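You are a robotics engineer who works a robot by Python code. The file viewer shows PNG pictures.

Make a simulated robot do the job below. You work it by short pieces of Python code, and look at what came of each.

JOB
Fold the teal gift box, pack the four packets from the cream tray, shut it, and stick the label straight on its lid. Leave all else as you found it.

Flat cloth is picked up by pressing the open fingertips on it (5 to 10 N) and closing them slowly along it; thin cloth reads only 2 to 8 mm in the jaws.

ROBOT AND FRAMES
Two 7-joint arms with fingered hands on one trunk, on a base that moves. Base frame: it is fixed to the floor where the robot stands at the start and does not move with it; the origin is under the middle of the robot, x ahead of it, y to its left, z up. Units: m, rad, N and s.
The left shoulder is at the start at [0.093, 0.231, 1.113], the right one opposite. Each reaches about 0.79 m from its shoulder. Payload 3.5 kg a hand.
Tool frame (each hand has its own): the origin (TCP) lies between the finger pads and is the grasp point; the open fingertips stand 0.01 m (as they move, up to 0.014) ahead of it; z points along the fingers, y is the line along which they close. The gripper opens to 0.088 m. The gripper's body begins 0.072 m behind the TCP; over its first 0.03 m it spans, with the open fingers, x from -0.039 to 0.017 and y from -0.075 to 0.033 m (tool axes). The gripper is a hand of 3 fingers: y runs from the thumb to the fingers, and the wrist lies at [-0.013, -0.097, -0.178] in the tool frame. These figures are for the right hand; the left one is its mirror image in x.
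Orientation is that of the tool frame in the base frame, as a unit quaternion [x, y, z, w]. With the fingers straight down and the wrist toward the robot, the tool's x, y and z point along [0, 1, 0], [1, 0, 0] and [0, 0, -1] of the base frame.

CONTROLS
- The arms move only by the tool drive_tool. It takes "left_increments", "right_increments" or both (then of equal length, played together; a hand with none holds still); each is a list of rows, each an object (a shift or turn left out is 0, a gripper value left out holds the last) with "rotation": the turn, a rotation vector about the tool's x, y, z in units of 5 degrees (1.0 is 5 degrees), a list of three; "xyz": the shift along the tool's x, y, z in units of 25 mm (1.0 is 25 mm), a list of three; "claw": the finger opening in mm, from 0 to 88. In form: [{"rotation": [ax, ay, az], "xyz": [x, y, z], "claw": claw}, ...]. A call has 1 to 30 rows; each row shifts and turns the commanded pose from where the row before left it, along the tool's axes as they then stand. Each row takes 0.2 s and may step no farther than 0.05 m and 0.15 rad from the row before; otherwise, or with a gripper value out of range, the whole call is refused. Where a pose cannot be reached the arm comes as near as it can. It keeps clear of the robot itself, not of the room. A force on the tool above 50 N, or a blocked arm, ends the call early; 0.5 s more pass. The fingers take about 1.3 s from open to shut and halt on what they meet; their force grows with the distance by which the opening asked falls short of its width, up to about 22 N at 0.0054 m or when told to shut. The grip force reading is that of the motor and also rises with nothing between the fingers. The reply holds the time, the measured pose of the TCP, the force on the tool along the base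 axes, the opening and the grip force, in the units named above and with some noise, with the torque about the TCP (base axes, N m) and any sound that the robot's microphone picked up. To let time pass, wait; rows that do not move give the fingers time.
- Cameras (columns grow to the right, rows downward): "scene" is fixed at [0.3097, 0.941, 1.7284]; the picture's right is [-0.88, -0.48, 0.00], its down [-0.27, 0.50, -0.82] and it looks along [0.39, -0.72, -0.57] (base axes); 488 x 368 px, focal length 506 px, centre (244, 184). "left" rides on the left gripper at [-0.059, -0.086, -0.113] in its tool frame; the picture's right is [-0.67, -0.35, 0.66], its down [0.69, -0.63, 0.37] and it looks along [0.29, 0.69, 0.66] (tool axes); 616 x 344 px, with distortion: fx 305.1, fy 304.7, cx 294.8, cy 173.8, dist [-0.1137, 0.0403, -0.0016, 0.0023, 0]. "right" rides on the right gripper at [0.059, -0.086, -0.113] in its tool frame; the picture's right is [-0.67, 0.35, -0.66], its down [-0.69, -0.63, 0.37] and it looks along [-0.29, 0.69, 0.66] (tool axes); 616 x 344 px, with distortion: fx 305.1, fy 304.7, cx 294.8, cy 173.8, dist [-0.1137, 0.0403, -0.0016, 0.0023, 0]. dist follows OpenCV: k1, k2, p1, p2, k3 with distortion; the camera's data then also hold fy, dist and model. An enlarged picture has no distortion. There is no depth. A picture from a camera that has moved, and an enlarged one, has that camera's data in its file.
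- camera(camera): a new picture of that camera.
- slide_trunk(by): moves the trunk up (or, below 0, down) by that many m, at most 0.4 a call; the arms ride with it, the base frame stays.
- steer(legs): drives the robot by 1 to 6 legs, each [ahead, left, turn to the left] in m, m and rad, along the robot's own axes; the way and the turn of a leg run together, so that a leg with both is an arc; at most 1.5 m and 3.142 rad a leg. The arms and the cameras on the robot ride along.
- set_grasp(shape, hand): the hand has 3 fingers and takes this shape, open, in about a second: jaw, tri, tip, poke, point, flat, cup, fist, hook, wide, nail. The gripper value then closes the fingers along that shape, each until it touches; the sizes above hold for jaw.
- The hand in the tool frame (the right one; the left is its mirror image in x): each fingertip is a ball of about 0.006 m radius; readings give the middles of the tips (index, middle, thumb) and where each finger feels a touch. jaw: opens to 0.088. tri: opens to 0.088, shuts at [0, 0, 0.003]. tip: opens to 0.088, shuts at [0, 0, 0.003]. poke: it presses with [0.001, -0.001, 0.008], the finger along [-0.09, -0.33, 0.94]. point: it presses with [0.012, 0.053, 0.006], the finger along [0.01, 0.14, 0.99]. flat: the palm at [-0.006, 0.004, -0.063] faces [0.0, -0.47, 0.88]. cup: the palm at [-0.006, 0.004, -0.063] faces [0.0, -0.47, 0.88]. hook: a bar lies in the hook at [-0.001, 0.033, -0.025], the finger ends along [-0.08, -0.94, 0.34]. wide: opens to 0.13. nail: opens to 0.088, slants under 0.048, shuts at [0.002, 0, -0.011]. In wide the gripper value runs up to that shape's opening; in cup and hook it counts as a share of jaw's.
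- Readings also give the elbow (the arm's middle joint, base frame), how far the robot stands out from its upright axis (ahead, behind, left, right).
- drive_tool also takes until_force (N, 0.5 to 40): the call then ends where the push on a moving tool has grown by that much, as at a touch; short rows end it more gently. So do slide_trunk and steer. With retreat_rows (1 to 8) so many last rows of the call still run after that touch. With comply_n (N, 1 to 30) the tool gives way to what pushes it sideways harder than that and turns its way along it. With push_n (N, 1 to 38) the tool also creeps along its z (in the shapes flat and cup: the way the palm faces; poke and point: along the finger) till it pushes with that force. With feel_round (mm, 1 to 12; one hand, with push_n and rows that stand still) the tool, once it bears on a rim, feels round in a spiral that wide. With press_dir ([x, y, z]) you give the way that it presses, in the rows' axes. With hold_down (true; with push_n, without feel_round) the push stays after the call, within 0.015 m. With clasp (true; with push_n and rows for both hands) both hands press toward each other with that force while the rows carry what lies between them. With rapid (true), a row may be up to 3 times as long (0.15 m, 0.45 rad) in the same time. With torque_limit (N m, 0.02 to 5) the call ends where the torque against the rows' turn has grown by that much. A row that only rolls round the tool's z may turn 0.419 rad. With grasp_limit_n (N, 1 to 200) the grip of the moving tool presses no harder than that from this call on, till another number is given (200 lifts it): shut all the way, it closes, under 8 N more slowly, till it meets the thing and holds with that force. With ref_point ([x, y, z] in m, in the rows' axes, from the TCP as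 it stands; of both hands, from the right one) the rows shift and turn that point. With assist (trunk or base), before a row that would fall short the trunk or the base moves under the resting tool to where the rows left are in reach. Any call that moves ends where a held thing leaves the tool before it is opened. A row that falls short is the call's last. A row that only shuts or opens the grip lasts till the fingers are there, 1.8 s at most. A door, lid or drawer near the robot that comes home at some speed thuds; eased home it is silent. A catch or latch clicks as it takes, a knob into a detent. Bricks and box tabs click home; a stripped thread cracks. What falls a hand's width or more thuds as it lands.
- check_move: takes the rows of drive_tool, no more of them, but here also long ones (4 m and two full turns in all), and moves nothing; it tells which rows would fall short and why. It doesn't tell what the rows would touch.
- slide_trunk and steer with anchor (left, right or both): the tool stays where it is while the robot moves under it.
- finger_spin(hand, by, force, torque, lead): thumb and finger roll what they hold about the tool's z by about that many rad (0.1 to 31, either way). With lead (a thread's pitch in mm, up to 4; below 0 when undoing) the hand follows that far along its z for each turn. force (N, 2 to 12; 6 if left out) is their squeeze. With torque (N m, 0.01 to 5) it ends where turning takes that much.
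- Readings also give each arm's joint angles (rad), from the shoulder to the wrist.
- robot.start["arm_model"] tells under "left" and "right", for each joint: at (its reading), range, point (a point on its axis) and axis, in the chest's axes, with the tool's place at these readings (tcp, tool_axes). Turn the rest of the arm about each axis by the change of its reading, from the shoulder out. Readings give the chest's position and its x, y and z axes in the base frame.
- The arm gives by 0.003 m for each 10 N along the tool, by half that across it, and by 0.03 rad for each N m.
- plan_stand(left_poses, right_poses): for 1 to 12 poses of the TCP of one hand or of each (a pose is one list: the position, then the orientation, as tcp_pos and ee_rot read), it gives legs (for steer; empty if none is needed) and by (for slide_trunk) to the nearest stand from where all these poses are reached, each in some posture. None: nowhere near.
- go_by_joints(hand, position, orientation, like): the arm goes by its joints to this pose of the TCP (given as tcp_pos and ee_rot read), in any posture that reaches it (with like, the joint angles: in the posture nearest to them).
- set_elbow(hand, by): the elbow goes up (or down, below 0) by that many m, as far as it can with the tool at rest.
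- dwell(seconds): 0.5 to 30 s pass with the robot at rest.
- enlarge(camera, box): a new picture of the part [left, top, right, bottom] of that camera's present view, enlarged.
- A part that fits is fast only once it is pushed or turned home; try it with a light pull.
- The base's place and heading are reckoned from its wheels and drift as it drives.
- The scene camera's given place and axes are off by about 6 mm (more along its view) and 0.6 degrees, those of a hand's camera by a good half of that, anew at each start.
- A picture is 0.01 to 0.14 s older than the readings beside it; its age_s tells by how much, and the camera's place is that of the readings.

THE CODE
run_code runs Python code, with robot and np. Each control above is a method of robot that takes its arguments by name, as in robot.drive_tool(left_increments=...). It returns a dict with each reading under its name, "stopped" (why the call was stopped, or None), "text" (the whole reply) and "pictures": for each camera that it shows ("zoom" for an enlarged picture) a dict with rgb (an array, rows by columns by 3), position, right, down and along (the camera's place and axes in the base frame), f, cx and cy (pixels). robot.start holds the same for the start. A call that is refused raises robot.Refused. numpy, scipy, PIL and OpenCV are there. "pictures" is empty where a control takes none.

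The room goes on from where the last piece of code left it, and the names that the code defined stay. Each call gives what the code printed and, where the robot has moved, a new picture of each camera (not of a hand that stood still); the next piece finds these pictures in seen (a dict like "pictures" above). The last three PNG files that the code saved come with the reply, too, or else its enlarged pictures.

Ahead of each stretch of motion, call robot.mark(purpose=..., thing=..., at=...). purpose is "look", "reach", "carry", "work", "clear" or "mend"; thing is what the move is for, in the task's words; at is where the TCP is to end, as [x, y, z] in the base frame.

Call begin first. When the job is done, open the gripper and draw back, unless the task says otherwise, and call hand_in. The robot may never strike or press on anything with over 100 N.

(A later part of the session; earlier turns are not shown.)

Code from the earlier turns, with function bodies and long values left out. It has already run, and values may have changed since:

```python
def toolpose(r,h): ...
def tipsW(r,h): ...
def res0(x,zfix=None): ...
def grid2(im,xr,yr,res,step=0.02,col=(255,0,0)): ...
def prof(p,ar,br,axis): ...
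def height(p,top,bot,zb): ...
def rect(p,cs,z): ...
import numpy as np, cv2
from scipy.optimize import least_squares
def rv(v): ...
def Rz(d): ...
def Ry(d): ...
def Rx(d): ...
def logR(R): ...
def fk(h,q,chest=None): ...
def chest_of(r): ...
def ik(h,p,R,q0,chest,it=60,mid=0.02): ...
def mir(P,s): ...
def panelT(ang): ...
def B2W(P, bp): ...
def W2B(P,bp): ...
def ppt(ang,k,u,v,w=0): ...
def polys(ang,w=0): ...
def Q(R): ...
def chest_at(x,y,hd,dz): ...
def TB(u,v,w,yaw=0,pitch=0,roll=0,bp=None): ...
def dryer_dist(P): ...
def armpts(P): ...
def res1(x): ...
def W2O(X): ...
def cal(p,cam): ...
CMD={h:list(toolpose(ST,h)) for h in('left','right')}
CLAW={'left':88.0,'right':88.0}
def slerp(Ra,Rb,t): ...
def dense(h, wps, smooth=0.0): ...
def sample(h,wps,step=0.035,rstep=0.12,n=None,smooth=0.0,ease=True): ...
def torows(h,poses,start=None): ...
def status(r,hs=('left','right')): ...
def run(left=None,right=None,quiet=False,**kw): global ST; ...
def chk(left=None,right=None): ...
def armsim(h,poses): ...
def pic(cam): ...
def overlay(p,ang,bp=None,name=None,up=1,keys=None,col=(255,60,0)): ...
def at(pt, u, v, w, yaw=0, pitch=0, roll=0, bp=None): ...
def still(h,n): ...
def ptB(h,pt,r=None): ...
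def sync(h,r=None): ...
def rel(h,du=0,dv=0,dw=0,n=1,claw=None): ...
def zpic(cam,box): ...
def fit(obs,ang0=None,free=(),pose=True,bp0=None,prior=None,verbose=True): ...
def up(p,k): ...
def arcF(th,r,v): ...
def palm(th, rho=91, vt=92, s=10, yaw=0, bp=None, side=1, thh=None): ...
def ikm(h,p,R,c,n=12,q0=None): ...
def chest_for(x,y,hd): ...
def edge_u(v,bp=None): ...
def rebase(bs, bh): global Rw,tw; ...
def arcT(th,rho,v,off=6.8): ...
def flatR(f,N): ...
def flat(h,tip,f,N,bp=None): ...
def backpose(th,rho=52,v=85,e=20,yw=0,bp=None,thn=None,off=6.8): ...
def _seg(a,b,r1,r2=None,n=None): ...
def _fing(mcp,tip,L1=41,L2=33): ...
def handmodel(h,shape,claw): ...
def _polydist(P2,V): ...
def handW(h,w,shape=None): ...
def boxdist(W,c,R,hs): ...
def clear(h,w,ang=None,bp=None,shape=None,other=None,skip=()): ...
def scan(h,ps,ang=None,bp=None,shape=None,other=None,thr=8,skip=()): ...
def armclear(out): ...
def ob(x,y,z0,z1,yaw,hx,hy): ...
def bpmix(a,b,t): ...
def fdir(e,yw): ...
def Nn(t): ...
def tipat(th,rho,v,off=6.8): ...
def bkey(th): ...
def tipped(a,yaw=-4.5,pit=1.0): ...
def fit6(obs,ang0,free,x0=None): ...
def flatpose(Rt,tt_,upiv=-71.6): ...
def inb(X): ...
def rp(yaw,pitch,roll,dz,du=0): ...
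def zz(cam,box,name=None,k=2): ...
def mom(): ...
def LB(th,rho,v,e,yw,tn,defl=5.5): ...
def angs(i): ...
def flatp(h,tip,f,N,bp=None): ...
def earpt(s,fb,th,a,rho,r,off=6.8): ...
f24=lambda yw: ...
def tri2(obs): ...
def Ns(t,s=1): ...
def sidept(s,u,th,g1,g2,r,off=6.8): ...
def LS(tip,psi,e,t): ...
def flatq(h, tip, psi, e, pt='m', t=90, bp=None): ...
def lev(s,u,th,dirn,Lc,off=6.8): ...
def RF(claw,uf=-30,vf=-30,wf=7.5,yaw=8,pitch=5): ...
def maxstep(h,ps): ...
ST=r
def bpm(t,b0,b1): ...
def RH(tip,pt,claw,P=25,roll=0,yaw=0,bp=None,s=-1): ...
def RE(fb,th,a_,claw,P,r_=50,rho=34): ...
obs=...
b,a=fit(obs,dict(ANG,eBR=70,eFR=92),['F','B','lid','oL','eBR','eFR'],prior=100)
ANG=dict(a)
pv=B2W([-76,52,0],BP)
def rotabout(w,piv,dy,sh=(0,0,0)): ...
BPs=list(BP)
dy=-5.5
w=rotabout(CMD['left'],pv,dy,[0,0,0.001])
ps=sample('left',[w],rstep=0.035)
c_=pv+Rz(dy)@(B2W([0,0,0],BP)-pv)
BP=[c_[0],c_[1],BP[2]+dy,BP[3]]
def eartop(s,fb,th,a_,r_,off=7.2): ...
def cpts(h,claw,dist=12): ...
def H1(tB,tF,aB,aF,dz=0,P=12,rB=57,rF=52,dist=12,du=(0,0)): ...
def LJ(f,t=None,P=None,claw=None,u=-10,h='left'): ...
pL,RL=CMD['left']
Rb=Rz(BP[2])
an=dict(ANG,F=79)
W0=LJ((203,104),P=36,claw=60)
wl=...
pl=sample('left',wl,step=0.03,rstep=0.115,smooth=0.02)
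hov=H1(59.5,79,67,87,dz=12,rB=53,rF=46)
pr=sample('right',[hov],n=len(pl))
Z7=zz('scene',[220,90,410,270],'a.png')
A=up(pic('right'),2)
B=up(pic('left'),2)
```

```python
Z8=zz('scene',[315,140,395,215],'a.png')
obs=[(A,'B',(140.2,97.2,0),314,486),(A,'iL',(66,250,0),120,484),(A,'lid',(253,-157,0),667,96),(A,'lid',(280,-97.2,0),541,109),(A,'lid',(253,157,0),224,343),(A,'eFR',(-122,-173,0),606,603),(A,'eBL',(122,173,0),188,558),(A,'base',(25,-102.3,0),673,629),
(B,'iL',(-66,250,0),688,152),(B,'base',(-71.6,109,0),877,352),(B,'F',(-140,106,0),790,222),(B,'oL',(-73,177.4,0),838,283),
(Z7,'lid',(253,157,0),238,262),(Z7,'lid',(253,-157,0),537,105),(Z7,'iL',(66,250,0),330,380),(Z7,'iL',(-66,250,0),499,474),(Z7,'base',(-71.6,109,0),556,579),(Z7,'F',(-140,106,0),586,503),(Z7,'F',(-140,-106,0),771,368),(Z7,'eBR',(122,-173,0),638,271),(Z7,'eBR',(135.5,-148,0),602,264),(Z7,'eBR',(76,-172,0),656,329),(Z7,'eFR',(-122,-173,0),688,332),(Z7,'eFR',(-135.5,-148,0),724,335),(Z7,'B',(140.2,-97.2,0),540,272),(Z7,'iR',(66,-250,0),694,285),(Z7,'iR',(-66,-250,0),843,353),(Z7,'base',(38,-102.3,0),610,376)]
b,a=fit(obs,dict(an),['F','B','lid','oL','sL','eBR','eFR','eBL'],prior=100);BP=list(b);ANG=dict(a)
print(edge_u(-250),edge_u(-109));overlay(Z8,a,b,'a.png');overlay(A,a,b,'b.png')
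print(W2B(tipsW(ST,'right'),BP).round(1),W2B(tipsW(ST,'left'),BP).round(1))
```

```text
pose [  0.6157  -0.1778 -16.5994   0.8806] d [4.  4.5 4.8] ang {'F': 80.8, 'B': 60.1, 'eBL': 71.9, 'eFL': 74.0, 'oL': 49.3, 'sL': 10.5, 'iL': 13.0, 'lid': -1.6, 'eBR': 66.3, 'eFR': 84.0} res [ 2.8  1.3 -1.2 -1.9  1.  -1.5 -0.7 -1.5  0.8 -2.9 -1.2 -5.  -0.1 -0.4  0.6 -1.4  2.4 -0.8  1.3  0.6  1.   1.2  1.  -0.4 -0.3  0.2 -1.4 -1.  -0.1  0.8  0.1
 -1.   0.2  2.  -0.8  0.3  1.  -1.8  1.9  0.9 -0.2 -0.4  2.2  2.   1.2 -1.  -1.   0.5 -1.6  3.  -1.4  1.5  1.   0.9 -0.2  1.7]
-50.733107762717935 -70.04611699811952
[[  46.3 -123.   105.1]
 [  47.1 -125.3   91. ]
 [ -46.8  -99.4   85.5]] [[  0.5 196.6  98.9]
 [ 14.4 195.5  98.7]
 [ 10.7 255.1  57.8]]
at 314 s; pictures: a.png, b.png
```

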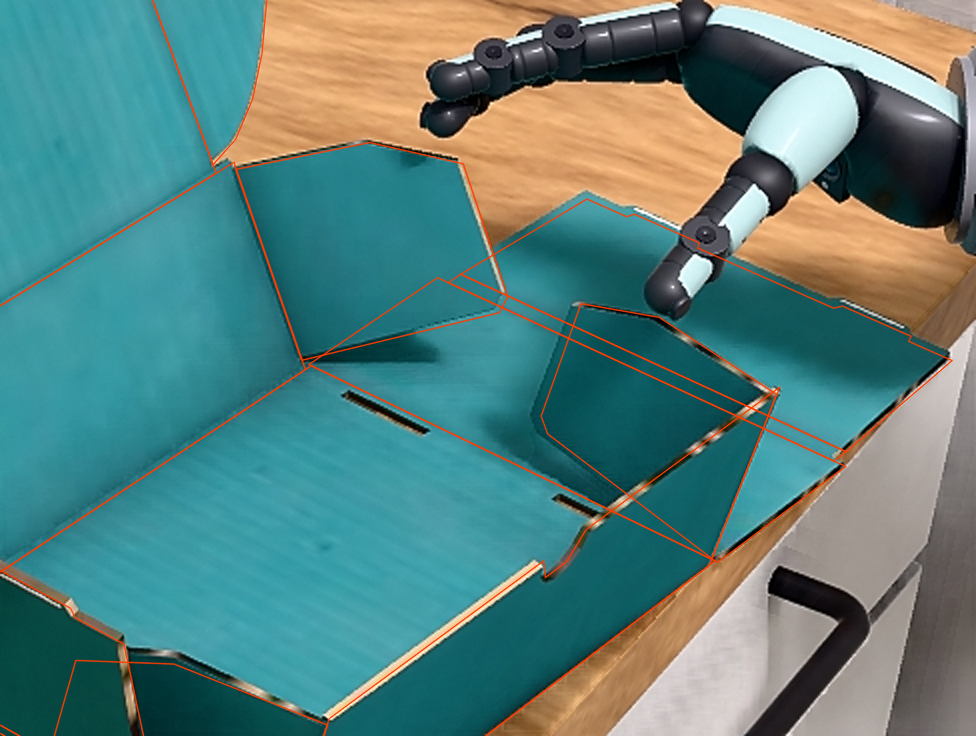

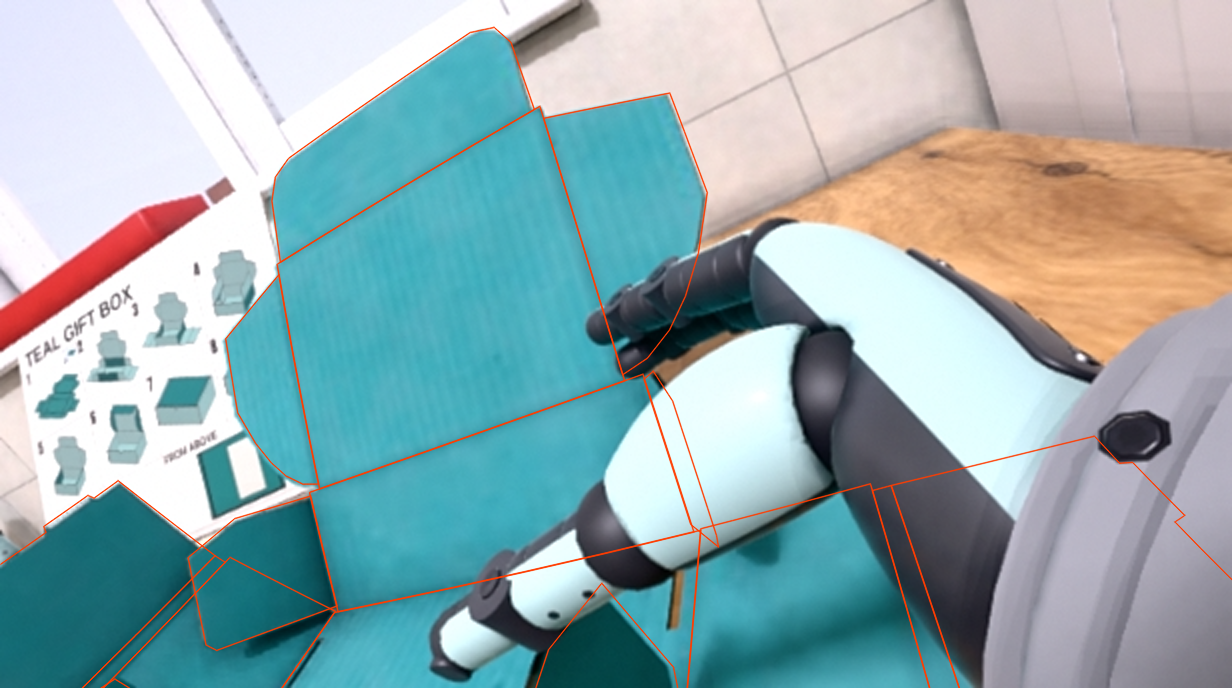

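```python
def quant(h,ps,m=3.3):
    out=[];c=CLAW[h];end=ps[-1][2]
    for i,w in enumerate(ps):
        t=w[2]
        if abs(t-c)>=m and (abs(end-t)>=m or abs(end-t)<1e-6): c=t
        elif abs(t-c)>=m and abs(end-c)>=m: c=end
        out.append((w[0],w[1],c))
    return out
def stage(t,dz): return H1(60.1+27.4*t,80.8+6.7*t,66.3+21.7*t,85+7*t,dz=dz,rB=53,rF=46)
h0=stage(0,7);h1=stage(0,-1.0)
pa=quant('right',sample('right',[h0,h1],step=0.005))
robot.mark(purpose='reach',thing='right ears of the teal gift box',at=[float(x) for x in h1[0]])
r=run(right=pa+[pa[-1]]*2)
zz('scene',[315,140,395,215],'a.png');print(ST['right_fingertips'])
```

```text
H1 [  12.1 -106.5   86.9  -10.   -12.7   81.7] res 0.00
H1 [  12.1 -106.5   78.9  -10.   -12.7   81.7] res 0.00
  > left_mean force: [-0.11, 0.22, 0.01]
  > right_mean force: [0.25, -0.48, 2.4]
  > right_touch: [-, [-0.0136, 0.05, -0.0036], [-0.0041, -0.0478, -0.0042]]
  > right joints allow a turn about the tool's z of: [2.443, -1.92]
R t316.4 tcp [  12.8 -109.7   80.3] dcmd [ 1.3 -0.8  0.9] drot [-0.   0.1  0. ] F [ 1.2 -0.5  3.7] w 0.0797 g 0.1 elb [ 0.2  -0.48  1.14] q [ 1.2  1.3 -1.6  1.7  1.4  0.6  1.1]
   tips [[54.7, -112.4, 91.2], [59.6, -117.6, 79.0], [-32.0, -99.3, 74.6]]
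[[0.0047, 0.0429, 0.0041], [-0.0089, 0.0465, 0.0027], [0.0026, -0.0463, 0.0015]]
at 316 s; pictures: scene, right, a.png
```

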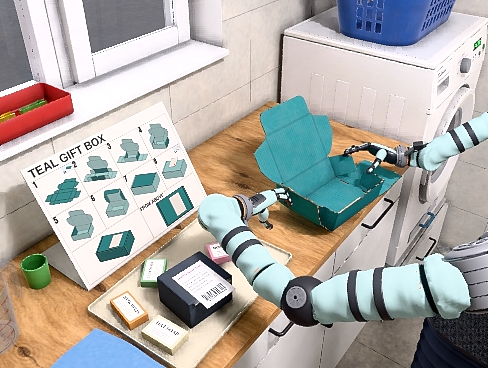

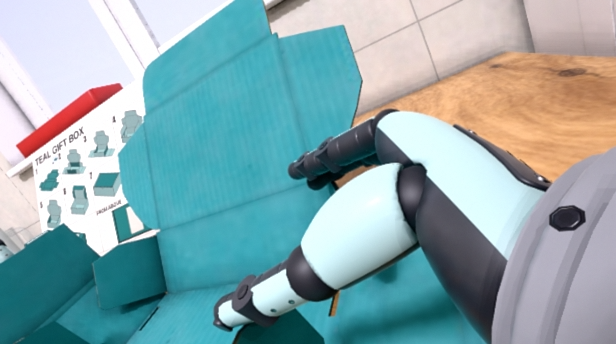

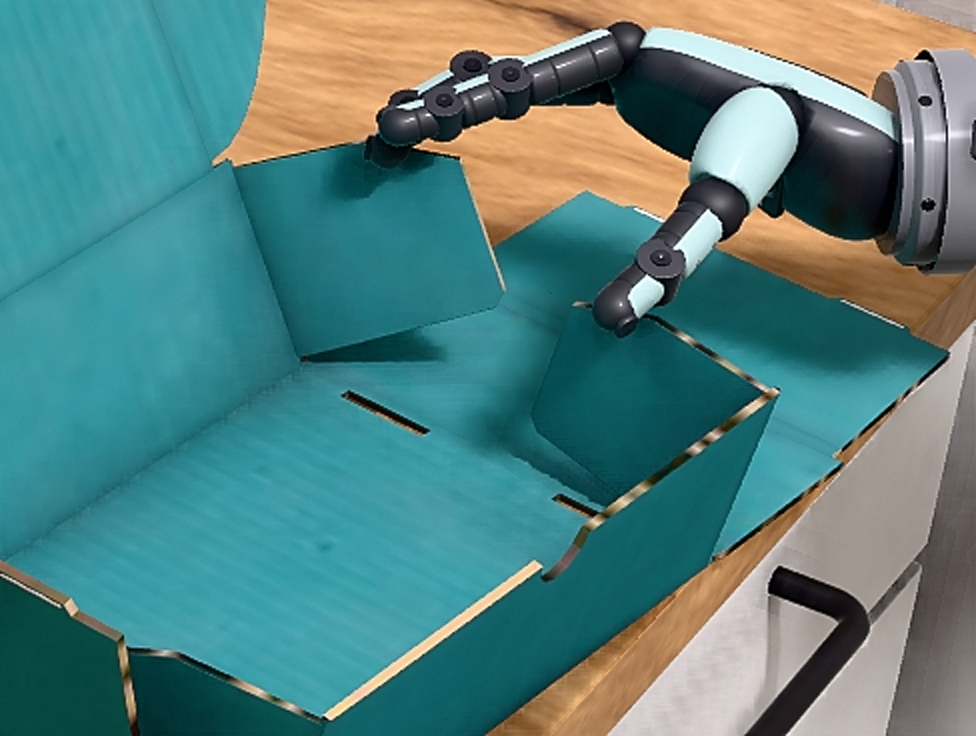

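```python
def stage(t,dz): return H1(60.1+27.4*t,80.8+6.7*t,66.3+21.7*t,85+7*t,dz=dz,rB=53,rF=47,dist=12-2*t)
wr=[stage(t,-1.5-0.5*t) for t in(0.2,0.4,0.6,0.8,1.0)]
pr=quant('right',sample('right',wr,n=14,ease=False));print([round(w[2],1) for w in pr])
robot.mark(purpose='work',thing='front and back walls of the teal gift box (hold upright by the right ears)',at=[float(x) for x in wr[-1][0]])
r=run(right=pr+[pr[-1]]*3);print(ST['right_fingertips'])
Z8=zz('scene',[315,140,395,215],'a.png');Z7=zz('scene',[220,90,410,270],'c.png');A=up(pic('right'),2);overlay(A,dict(ANG,F=87.5,B=87.5,eBR=88,eFR=92),BP,'b.png')
```

```text
H1 [   8.7 -104.4   77.1  -11.9  -13.2   66. ] res 0.00
H1 [   5.  -102.4   75.6  -12.9  -13.3   52.6] res 0.00
H1 [   1.6 -100.4   73.6  -13.2  -12.8   40.2] res 0.00
H1 [ -1.5 -98.4  71.2 -12.4 -11.5  29. ] res 0.00
H1 [ -4.3 -96.3  68.5  -9.9  -8.9  19.2] res 0.00
[np.float64(77.3), np.float64(72.8), np.float64(68.3), np.float64(63.9), np.float64(59.4), np.float64(54.9), np.float64(50.5), np.float64(46.0), np.float64(41.5), np.float64(37.1), np.float64(32.6), np.float64(28.1), np.float64(23.7), np.float64(19.2)]
STOPPED: stopped in row 15 (right hand): the held thing left the tool; the commanded pose is now the measured one
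  > right_touch: [-, [-0.0142, 0.0291, -0.0164], -]
  > right joints allow a turn about the tool's z of: [2.443, -2.094]
  > stopped in row 15 (right hand): the held thing left the tool; the commanded pose is now the measured one
R t319.7 tcp [  -2.6 -100.3   71.3] dcmd [ 2.1 -1.6  2.3] drot [-0.7 -1.3 -0.9] F [-0.7  0.6  0.7] w 0.013 g 21.4 elb [ 0.2  -0.48  1.13] q [ 1.2  1.2 -1.6  1.7  1.3  0.7  1.1]
   tips [[3.3, -99.2, 77.1], [7.3, -103.0, 65.0], [-1.4, -103.5, 73.8]]
[[0.0049, 0.0067, 0.0009], [-0.0082, 0.0088, 0.0004], [0.0015, 0.0021, -0.0034]]
at 320 s; pictures: scene, right, a.png, c.png, b.png
```

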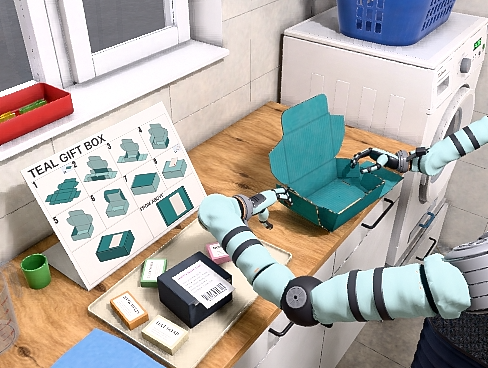

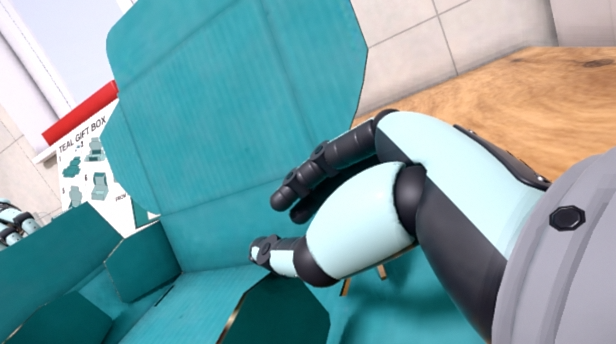

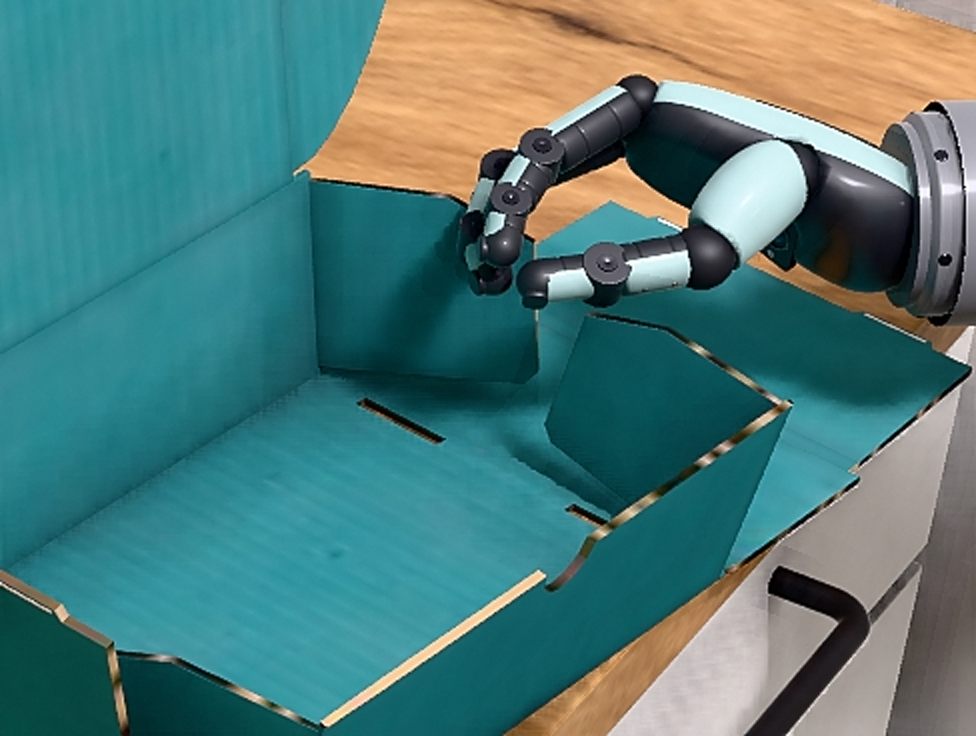

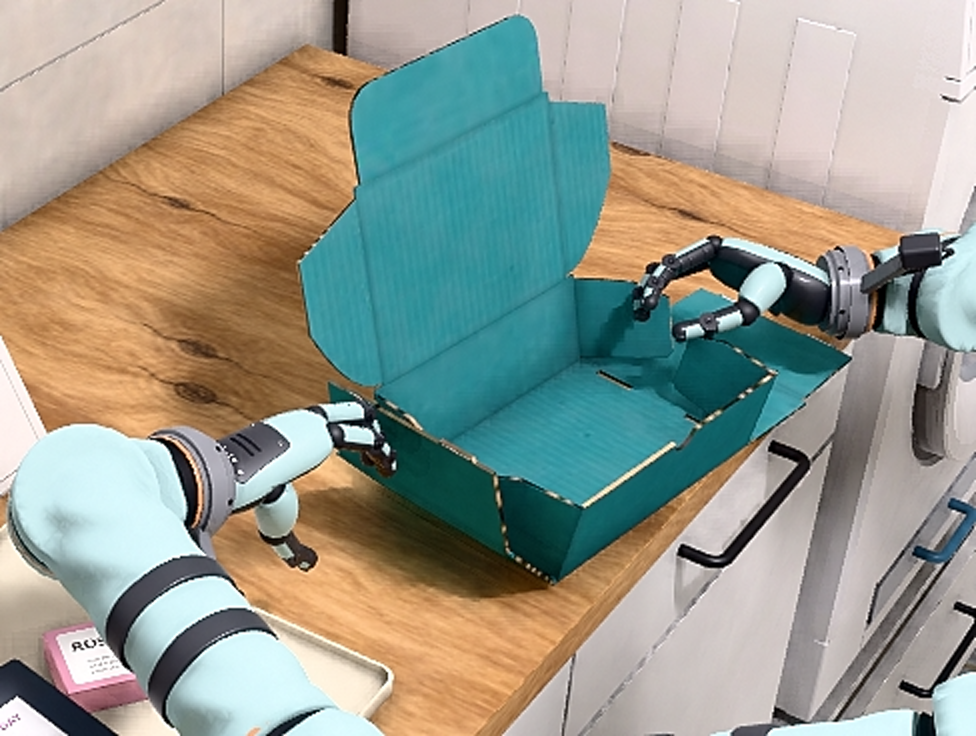

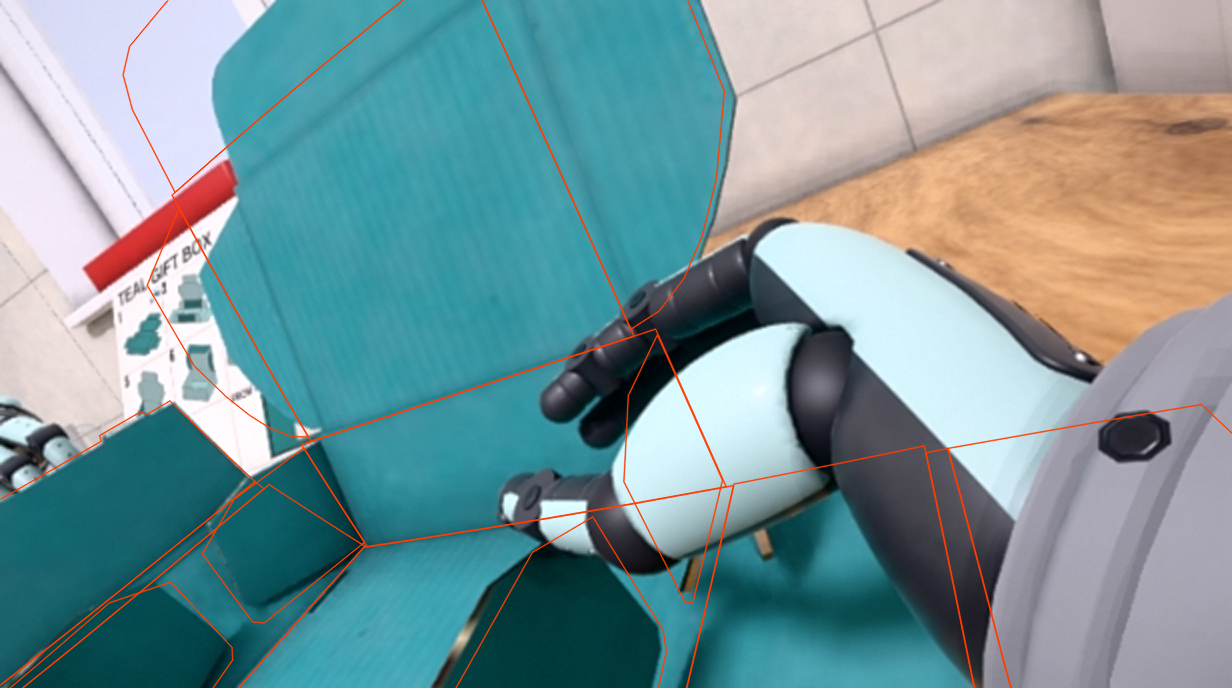

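```python
CLAW['right']=19.2
obs=[(A,'B',(140.2,97.2,0),317,428),(A,'iL',(66,250,0),174,402),(A,'lid',(253,157,0),200,273),(A,'eBL',(122,173,0),208,548),(A,'base',(25,-102.3,0),688,591),(A,'eBR',(76,-172,0),770,557),(A,'eFR',(-135.5,-148,0),489,592),(A,'eFL',(-122,173,0),170,586),
(Z7,'lid',(253,157,0),297,262),(Z7,'lid',(253,-157,0),606,104),(Z7,'iL',(66,250,0),328,383),(Z7,'iL',(-66,250,0),496,476),(Z7,'base',(-71.6,109,0),556,582),(Z7,'F',(-140,106,0),584,506),(Z7,'iR',(66,-250,0),703,290),(Z7,'iR',(-66,-250,0),851,358),
(Z8,'F',(-140,-106,0),790,404),(Z8,'eFR',(-122,-173,0),587,315),(Z8,'eFR',(-135.5,-148,0),667,327),(Z8,'B',(140.2,-97.2,0),296,175),(Z8,'base',(38,-102.3,0),401,421),(Z8,'eBR',(135.5,-148,0),452,197),(Z8,'eBR',(122,-173,0),535,239),(Z8,'eBR',(76,-172,0),535,378),(Z8,'base',(-71.6,-109,0),726,573)]
b,a=fit(obs,dict(ANG,B=79),['F','B','lid','oL','sL','eBR','eFR','eBL','eFL'],prior=100);BP=list(b);ANG=dict(a)
p,R=toolpose(ST,'right');print('tcp',W2B(p,BP).round(1),'tips',W2B(tipsW(ST,'right'),BP).round(1))
for nm,o in(('tip',[(Z8,538,280),(A,517,503)]),('mcp',[(Z8,708,258),(A,626,538)]),('midtip',[(Z8,491,274),(A,598,428)]),('indtip',[(Z8,500,243),(A,560,402)])):
    X,res=tri2(o);print(nm,W2B(X,BP).round(1),((X-p)@R*1000).round(1),res)
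tp=p+R@np.array(ST['right_touch'][1]);print('touch',W2B(tp,BP).round(1))
T_=panelT(a);print('in ear',((W2B(tp,BP)-T_['eBR'][1])@T_['eBR'][0]).round(1))
for k,pt in(('eBR',(135.5,-148)),('eBR',(122,-173)),('eFR',(-135.5,-148)),('eFR',(-122,-173))): print(k,ppt(a,k,*pt).round(1))
```

```text
pose [  0.614   -0.176  -17.6681   0.8806] d [-1.8  1.8 -1.1] ang {'F': 78.3, 'B': 81.6, 'eBL': 80.8, 'eFL': 114.2, 'oL': 45.2, 'sL': 17.8, 'iL': 13.0, 'lid': -7.5, 'eBR': 62.7, 'eFR': 88.9} res [ 1.6  3.6 -0.3  0.2 -0.8 -0.1  0.2 -5.2  0.2 -1.2  1.1  4.3 -0.7 -1.4  3.2 -1.   0.9  1.2 -1.8 -0.6  0.6  0.  -0.4 -0.1 -1.2  1.3  1.4  1.5 -2.6  0.3 -0.1
  0.9  1.6 -0.4 -0.  -0.2  1.   0.6 -0.2  2.6 -0.7  1.   1.2 -0.6  2.   0.5  0.5 -0.3 -1.  -0.8]
tcp [   1.5 -101.5   71.3] tips [[   7.4 -100.3   77.1]
 [  11.5 -104.1   65. ]
 [   2.8 -104.7   73.8]]
tip [ -8.5 -94.7  71.1] [  3.1 -10.6   5.1] [ 1.7  4.9  0.2 -5.1]
mcp [ -35.8 -137.    75.3] [  1.7 -31.6 -40.8] [ 1.   2.3  0.1 -2.5]
midtip [  16.7 -104.7   65.2] [-9.1 14.   0.5] [-0.5 -2.1 -0.1  2.1]
indtip [  12.8 -101.2   78.2] [ 4.9 12.3  0.6] [-0.2 -1.2 -0.1  1.2]
touch [  29.7 -124.    66.7]
in ear [ 131.5 -159.6    7.3]
eBR [  43.8 -125.1   68.7]
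eBR [  19.8 -136.6   58.6]
eFR [ -43.2 -106.5   71.2]
eFR [ -16. -107.   63.]
at 320 s; pictures: none, as the robot has not moved
```

```python
r=robot.dwell(seconds=0.6);ST=r;status(r,('right',));print(r['right_fingertips'])
Z8=zz('scene',[315,140,395,215]);Z7=zz('scene',[220,90,410,270]);A=up(pic('right'),2)
obs=[o_ for o_ in obs if o_[1]!='eFL']
b,a=fit(obs,dict(ANG,B=79,eFL=75),['F','B','lid','oL','sL','eBR','eFR','eBL'],prior=100);BP=list(b);ANG=dict(a)
overlay(Z8,a,b,'a.png');overlay(A,a,b,'b.png');overlay(Z7,a,b,'c.png')
```

```text
> left_mean force: [0.21, -0.05, -0.06]
  > right_mean force: [1.2, -1.3, 3.65]
  > right_touch: [-, [-0.0156, 0.0357, -0.0191], [-0.0043, -0.0238, -0.0072]]
R t321.0 tcp [   3.  -101.9   70.5] dcmd [ 1.5 -0.4 -0.8] drot [ 0.1  0.  -0.1] F [ 2.9 -0.6  3.2] w 0.0196 g 0.0 elb [ 0.2  -0.48  1.13] q [ 1.2  1.2 -1.6  1.7  1.3  0.7  1.1]
   tips [[18.6, -99.2, 78.5], [21.0, -102.6, 64.4], [-12.8, -97.6, 68.3]]
[[0.0058, 0.0164, 0.0034], [-0.0089, 0.0164, 0.0034], [0.0015, -0.0163, 0.0022]]
pose [  0.6139  -0.1762 -17.7044   0.8806] d [-0.  -0.2 -0. ] ang {'F': 79.1, 'B': 81.6, 'eBL': 80.6, 'eFL': 75.0, 'oL': 45.2, 'sL': 17.6, 'iL': 13.0, 'lid': -7.5, 'eBR': 62.9, 'eFR': 88.4} res [ 1.8  3.5 -0.1  0.2 -0.6 -0.2  0.3 -5.3  0.4 -1.1  1.1  4.4  0.4 -1.9  1.   1.  -1.6 -0.6  0.5 -0.  -0.5 -0.1 -1.2  1.2  0.6  0.8 -2.3  0.2  0.1  0.9  0.9
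 -1.  -0.4 -0.1  0.3  0.4 -0.   2.5 -0.5  0.9  1.4 -0.6  2.1  0.5  0.7 -0.3 -0.9 -0.8]
at 321 s; pictures: scene, a.png, b.png, c.png
```

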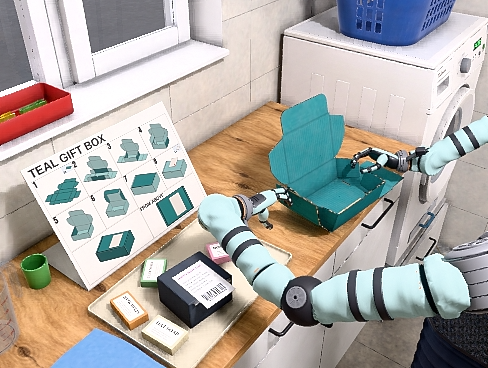

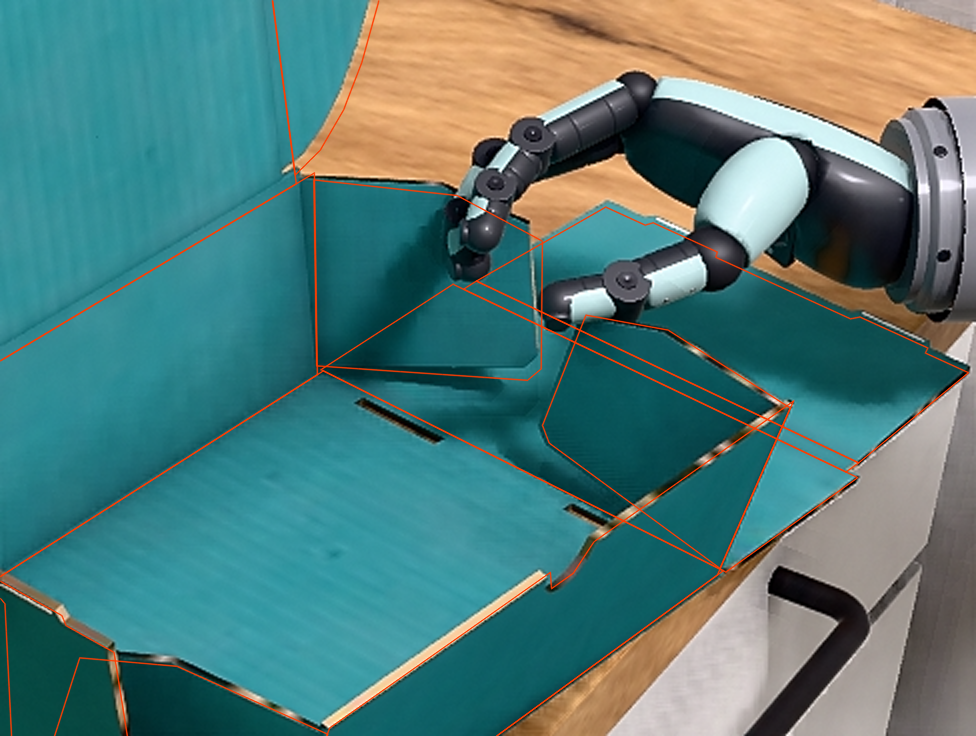

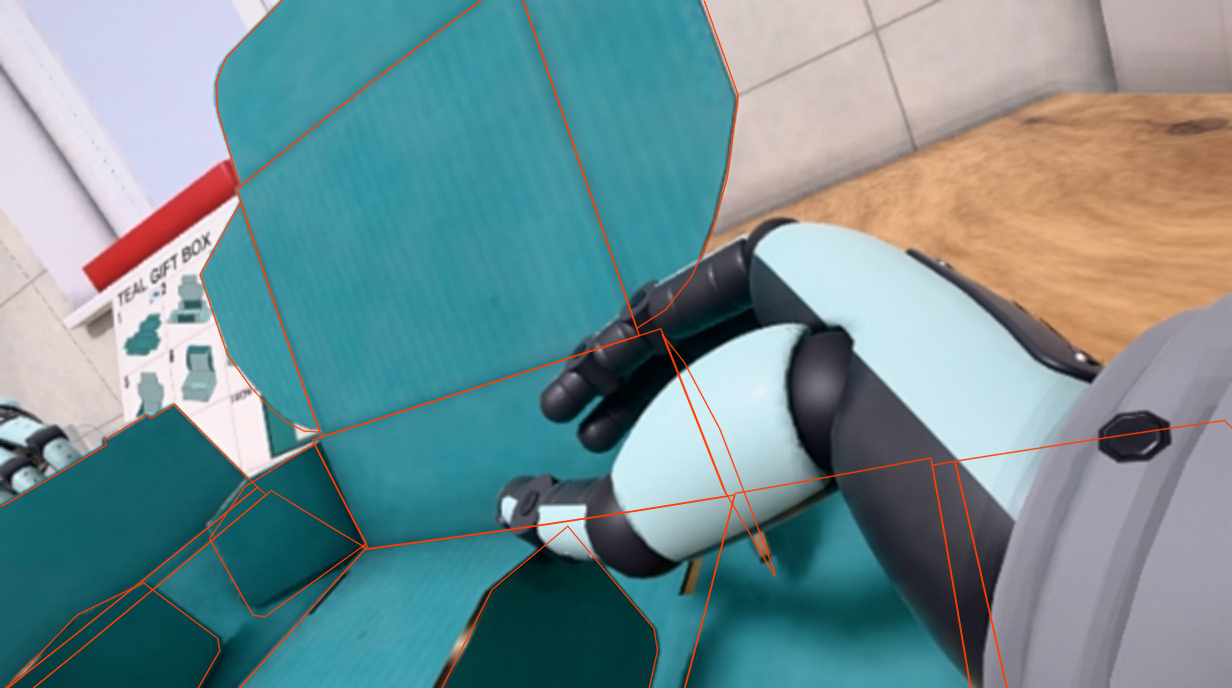

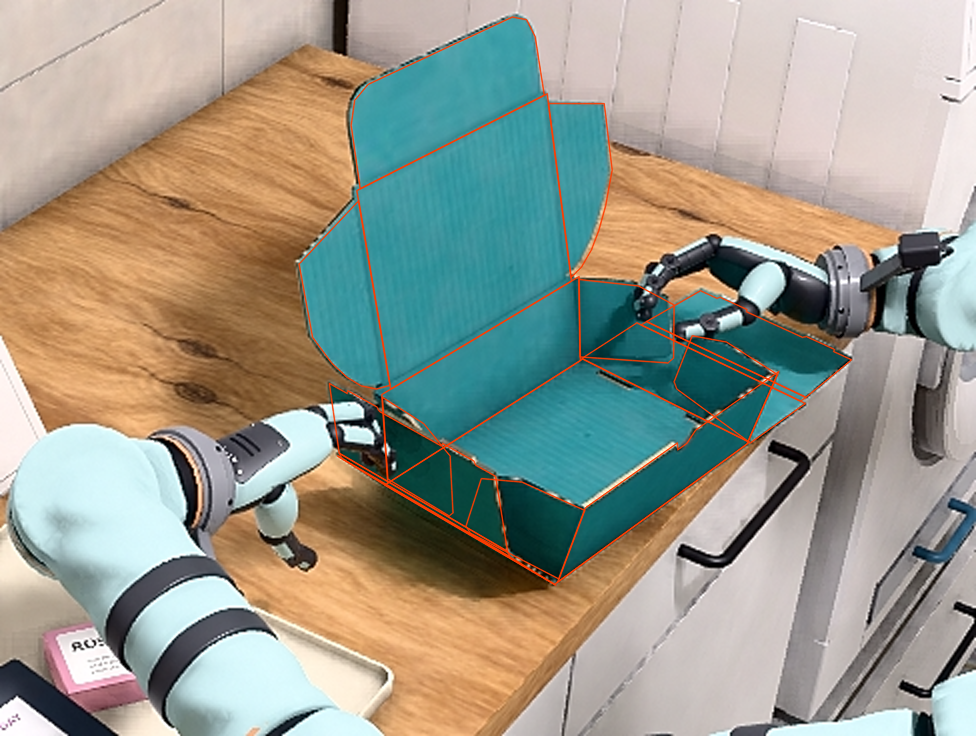

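```python
TS=[];PS=[]
for i in range(4):
    r=robot.dwell(seconds=0.5);ST=r;TS.append([r['right_touch'][1],r['right_touch'][2]]);PS.append(toolpose(r,'right')[0])
print(TS)
TS=np.array([[t if t is not None else [np.nan]*3 for t in x] for x in TS],float);cM,cT=np.nanmean(TS,0);p=np.mean(PS,0);R=toolpose(ST,'right')[1]
Z8=zz('scene',[315,140,395,215],'a.png');Z7=zz('scene',[220,90,410,270],'c.png');A=up(pic('right'),2)
obs=[o_ for o_ in obs if o_[1] in('iL','iR','base','F','eFR') ]+[(A,'B',(140.2,97.2,0),317,428),(A,'lid',(253,157,0),200,273),(A,'eBL',(122,173,0),206,530),(A,'eBR',(76,-172,0),770,557),(A,'lid',(203,-157,0),737,95),
(Z8,'B',(140.2,-97.2,0),284,172),(Z8,'eBR',(135.5,-148,0),450,184),(Z8,'eBR',(122,-173,0),529,222),(Z8,'eBR',(76,-172,0),532,363),(Z7,'lid',(253,157,0),295,262),(Z7,'lid',(253,-157,0),603,104)]
b,a=fit(obs,dict(ANG,B=76,lid=-2),['F','B','lid','oL','sL','eBR','eFR','eBL'],prior=100);BP=list(b);ANG=dict(a)
T_=panelT(a)
for c_,k in((cM,'eBR'),(cT,'eFR')):
    X=W2B(p+R@c_,BP);print(k,(c_*1000).round(1),X.round(1),'in ear',((X-T_[k][1])@T_[k][0]).round(1))
print(W2B(p,BP),W2B(CMD['right'][0],BP),(Rz(BP[2]).T@R).round(3))
```

```text
[[[-0.015, 0.0343, -0.0191], [-0.0054, -0.0252, -0.0076]], [[-0.0153, 0.0363, -0.0186], [-0.0046, -0.0245, -0.0079]], [[-0.0151, 0.0359, -0.02], [-0.0064, -0.0251, -0.0073]], [[-0.0153, 0.036, -0.0199], [-0.0059, -0.0263, -0.0091]]]
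pose [  0.6137  -0.1756 -17.681    0.8806] d [-0.2  0.5  0. ] ang {'F': 79.4, 'B': 78.1, 'eBL': 74.2, 'eFL': 75.0, 'oL': 45.3, 'sL': 17.7, 'iL': 13.0, 'lid': -2.5, 'eBR': 61.8, 'eFR': 87.9} res [-0.7  0.3 -0.1 -0.9  0.4 -1.7  0.8  0.1 -0.2  0.  -1.1  1.6  0.4  1.  -2.3  0.5  0.1  1.2  0.7 -0.8 -0.3  0.1  0.3  0.5 -0.5  1.3 -0.9 -0.5  5.   2.8  0.5
  0.1  0.3 -1.3  1.5  1.9  0.3 -0.   0.1  2.7 -1.2  0.3  1.4  1.3  1.5  0.7  1.2  0.9 -0.6 -0.8]
eBR [-15.2  35.6 -19.4] [  37.  -127.8   67.5] in ear [ 130.5 -158.3    3.1]
eFR [ -5.6 -25.3  -8. ] [ -22.1 -107.5   62.7] in ear [-124.1 -165.9    0.5]
[   2.8783 -101.3998   71.2054] [   1.9083 -101.814    71.2554] [[-0.161  0.975  0.156]
 [ 0.233 -0.116  0.966]
 [ 0.959  0.192 -0.208]]
at 323 s; pictures: scene, a.png, c.png
```

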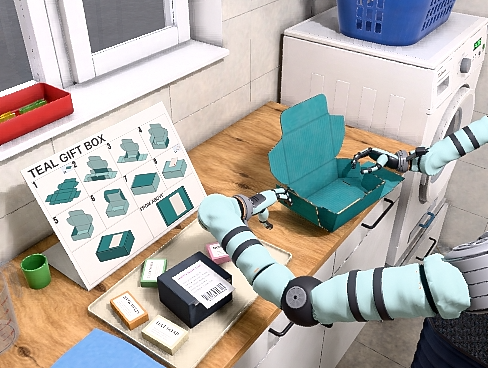

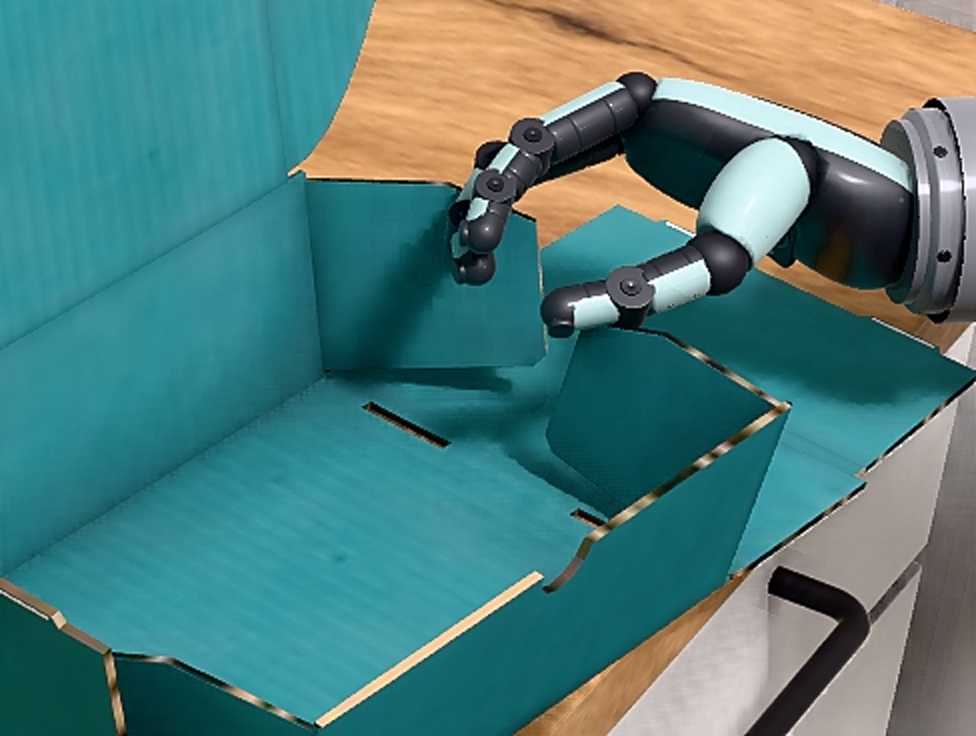

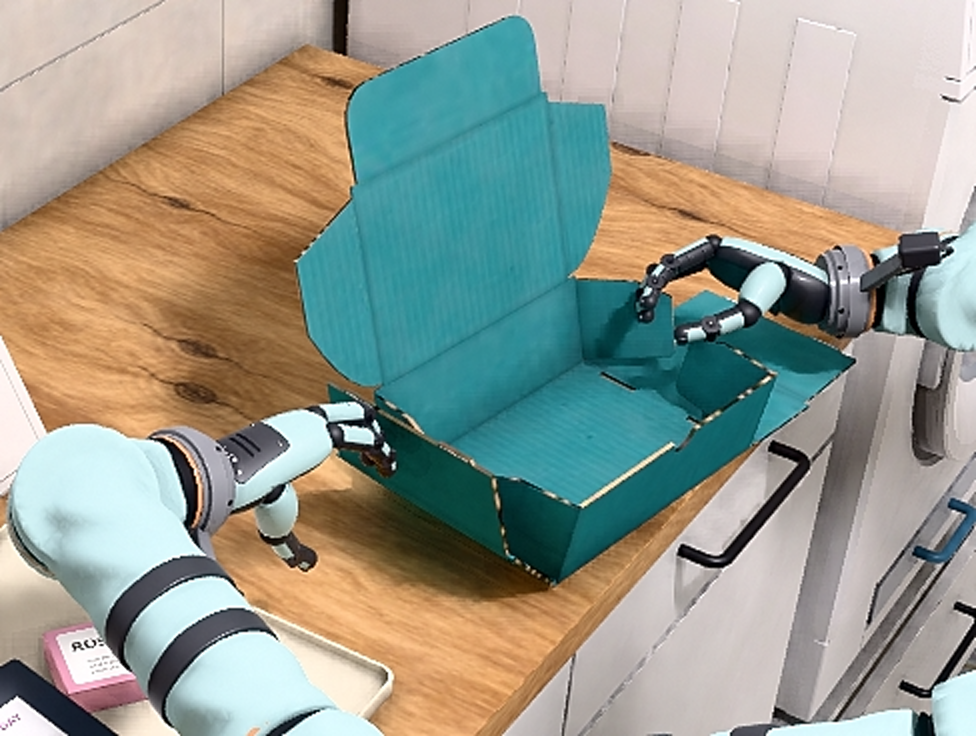

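```python
BP[0]-=0.0015;BP[1]+=0.0005;BP[2]-=0.4
Dd=np.linalg.norm(cM-cT)*1000;pm,Rm=p.copy(),R.copy()
XB0=W2B(pm+Rm@cM,BP);XF0=W2B(pm+Rm@cT,BP);print(Dd,XB0,XF0)
def ept(fb,th,a_,r_,rho): return earpt(-1,fb,th,a_,rho,r_,0)
sB=least_squares(lambda x:ept(1,77,x[0],x[1],x[2])-XB0,[62,52,59]).x;print('back material',sB)
def bridge(XB,XF):
    def mk(x): return (pm+x[:3]/1000,rv(np.radians(x[3:]))@Rm)
    def f(x):
        q,Q=mk(x);return np.r_[3*(W2B(q+Q@cM,BP)-XB),W2B(q+Q@cT,BP)-XF,100*(Q[2,2]-Rm[2,2])]
    s=least_squares(f,np.zeros(6));print(s.x.round(1),'res',np.abs(s.fun).max().round(2));q,Q=mk(s.x);return (q,Q,None)
def rhoF(r_): return 64-(r_-42)*14/25 if r_>42 else 64+(42-r_)*2.4/42
from scipy.optimize import brentq
def landF(XB,tF,aF,dz):
    r_=brentq(lambda r_:np.linalg.norm(ept(-1,tF,aF,r_,rhoF(r_))+[0,0,dz]-XB)-Dd,20,70);return r_,ept(-1,tF,aF,r_,rhoF(r_))+[0,0,dz]
wr=[]
for tB,aB in((78,62),(84,66),(91,70)):
    XB=ept(1,tB,aB,sB[1],sB[2])+[0,0,-0.5];r_,XF=landF(XB,81,88,3.5 if tB>80 else 2.5);print(r_,XF.round(1));wr.append(bridge(XB,XF))
rF_,XF=landF(XB,81,88,-1.2);print('land',rF_);wr.append(bridge(XB,XF))
for t in(0.5,1):
    tB=91-3.5*t;tF=81+6.5*t;aF=88+7*t
    XF=ept(-1,tF,aF,rF_,rhoF(rF_))+[0,0,-1.5]
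    aB=brentq(lambda a_:np.linalg.norm(ept(1,tB,a_,sB[1],sB[2])-XF)-Dd,40,85);print('aB',aB)
    wr.append(bridge(ept(1,tB,aB,sB[1],sB[2])+[0,0,-0.8],XF))
armclear(armsim('right',wr))
```

```text
62.701679602702825 [  39.4753 -127.5613   67.5117] [ -19.7719 -107.6145   62.6752]
back material [64.8145 51.3718 58.5549]
61.40895221369428 [ -19.3 -107.8   64.6]
[ 0.7 -1.4  0.7  1.4  2.6 -1.9] res 0.0
52.974228111412685 [ -28.4 -107.5   68.9]
[-7.1  2.6  1.8  4.4  9.4  0.9] res 0.0
45.39811301728613 [ -36.5 -107.3   71.9]
[-14.4   6.6   1.2   7.2  16.9   3.7] res 0.0
land 44.546462038981666
[-15.3   7.   -1.2   5.7  13.    3.7] res 0.0
aB 66.93952575030384
[-11.1   6.   -2.1   4.8   9.8  -1.3] res 0.07
aB 65.60525534878488
[-7.4  6.  -2.9  3.6  6.6 -5. ] res 0.03
right max err 0.000 end q [ 1.   1.3 -1.4  1.8  1.6  0.5  0.9] elbow [ 0.18 -0.48  1.11] dryer 0.236
  arm clearance {}
at 323 s; pictures: none, as the robot has not moved
```

```python
CMD['right']=[pm-np.array([0.0,0,0.0005]),Rm]
pr=sample('right',wr,step=0.003,rstep=0.04);print(len(pr))
pr=[(w[0],w[1]) for w in pr]
robot.mark(purpose='work',thing='front and back walls of the teal gift box (hold upright by the right ears)',at=[float(x) for x in wr[-1][0]])
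r=run(right=pr+[pr[-1]]*3);print(ST['right_fingertips'])
Z8=zz('scene',[315,140,395,215],'a.png');Z7=zz('scene',[220,90,410,270],'c.png');A=up(pic('right'),2);overlay(A,dict(ANG,F=87.5,B=87.5,eBR=65,eFR=95),BP,'b.png')
```

```text
17
  > left_mean force: [-0.13, 0.27, 0.19]
  > right_mean force: [0.69, -0.64, 3.96]
  > right_touch: [-, -, [-0.0051, -0.0246, -0.0078]]
  > right joints allow a turn about the tool's z of: [2.269, -6.283]
R t327.2 tcp [ -4.2 -98.8  69.3] dcmd [-0.5 -0.7  1. ] drot [ 0.  -0.1  0.3] F [ 2.2 -0.1  3.2] w 0.0197 g 0.1 elb [ 0.19 -0.48  1.13] q [ 1.1  1.3 -1.6  1.9  1.6  0.6  0.9]
   tips [[12.5, -97.4, 75.2], [12.5, -101.2, 60.9], [-19.6, -93.9, 68.3]]
[[0.0058, 0.0164, 0.0034], [-0.009, 0.0163, 0.0028], [0.0004, -0.0161, 0.0017]]
at 327 s; pictures: scene, right, a.png, c.png, b.png
```

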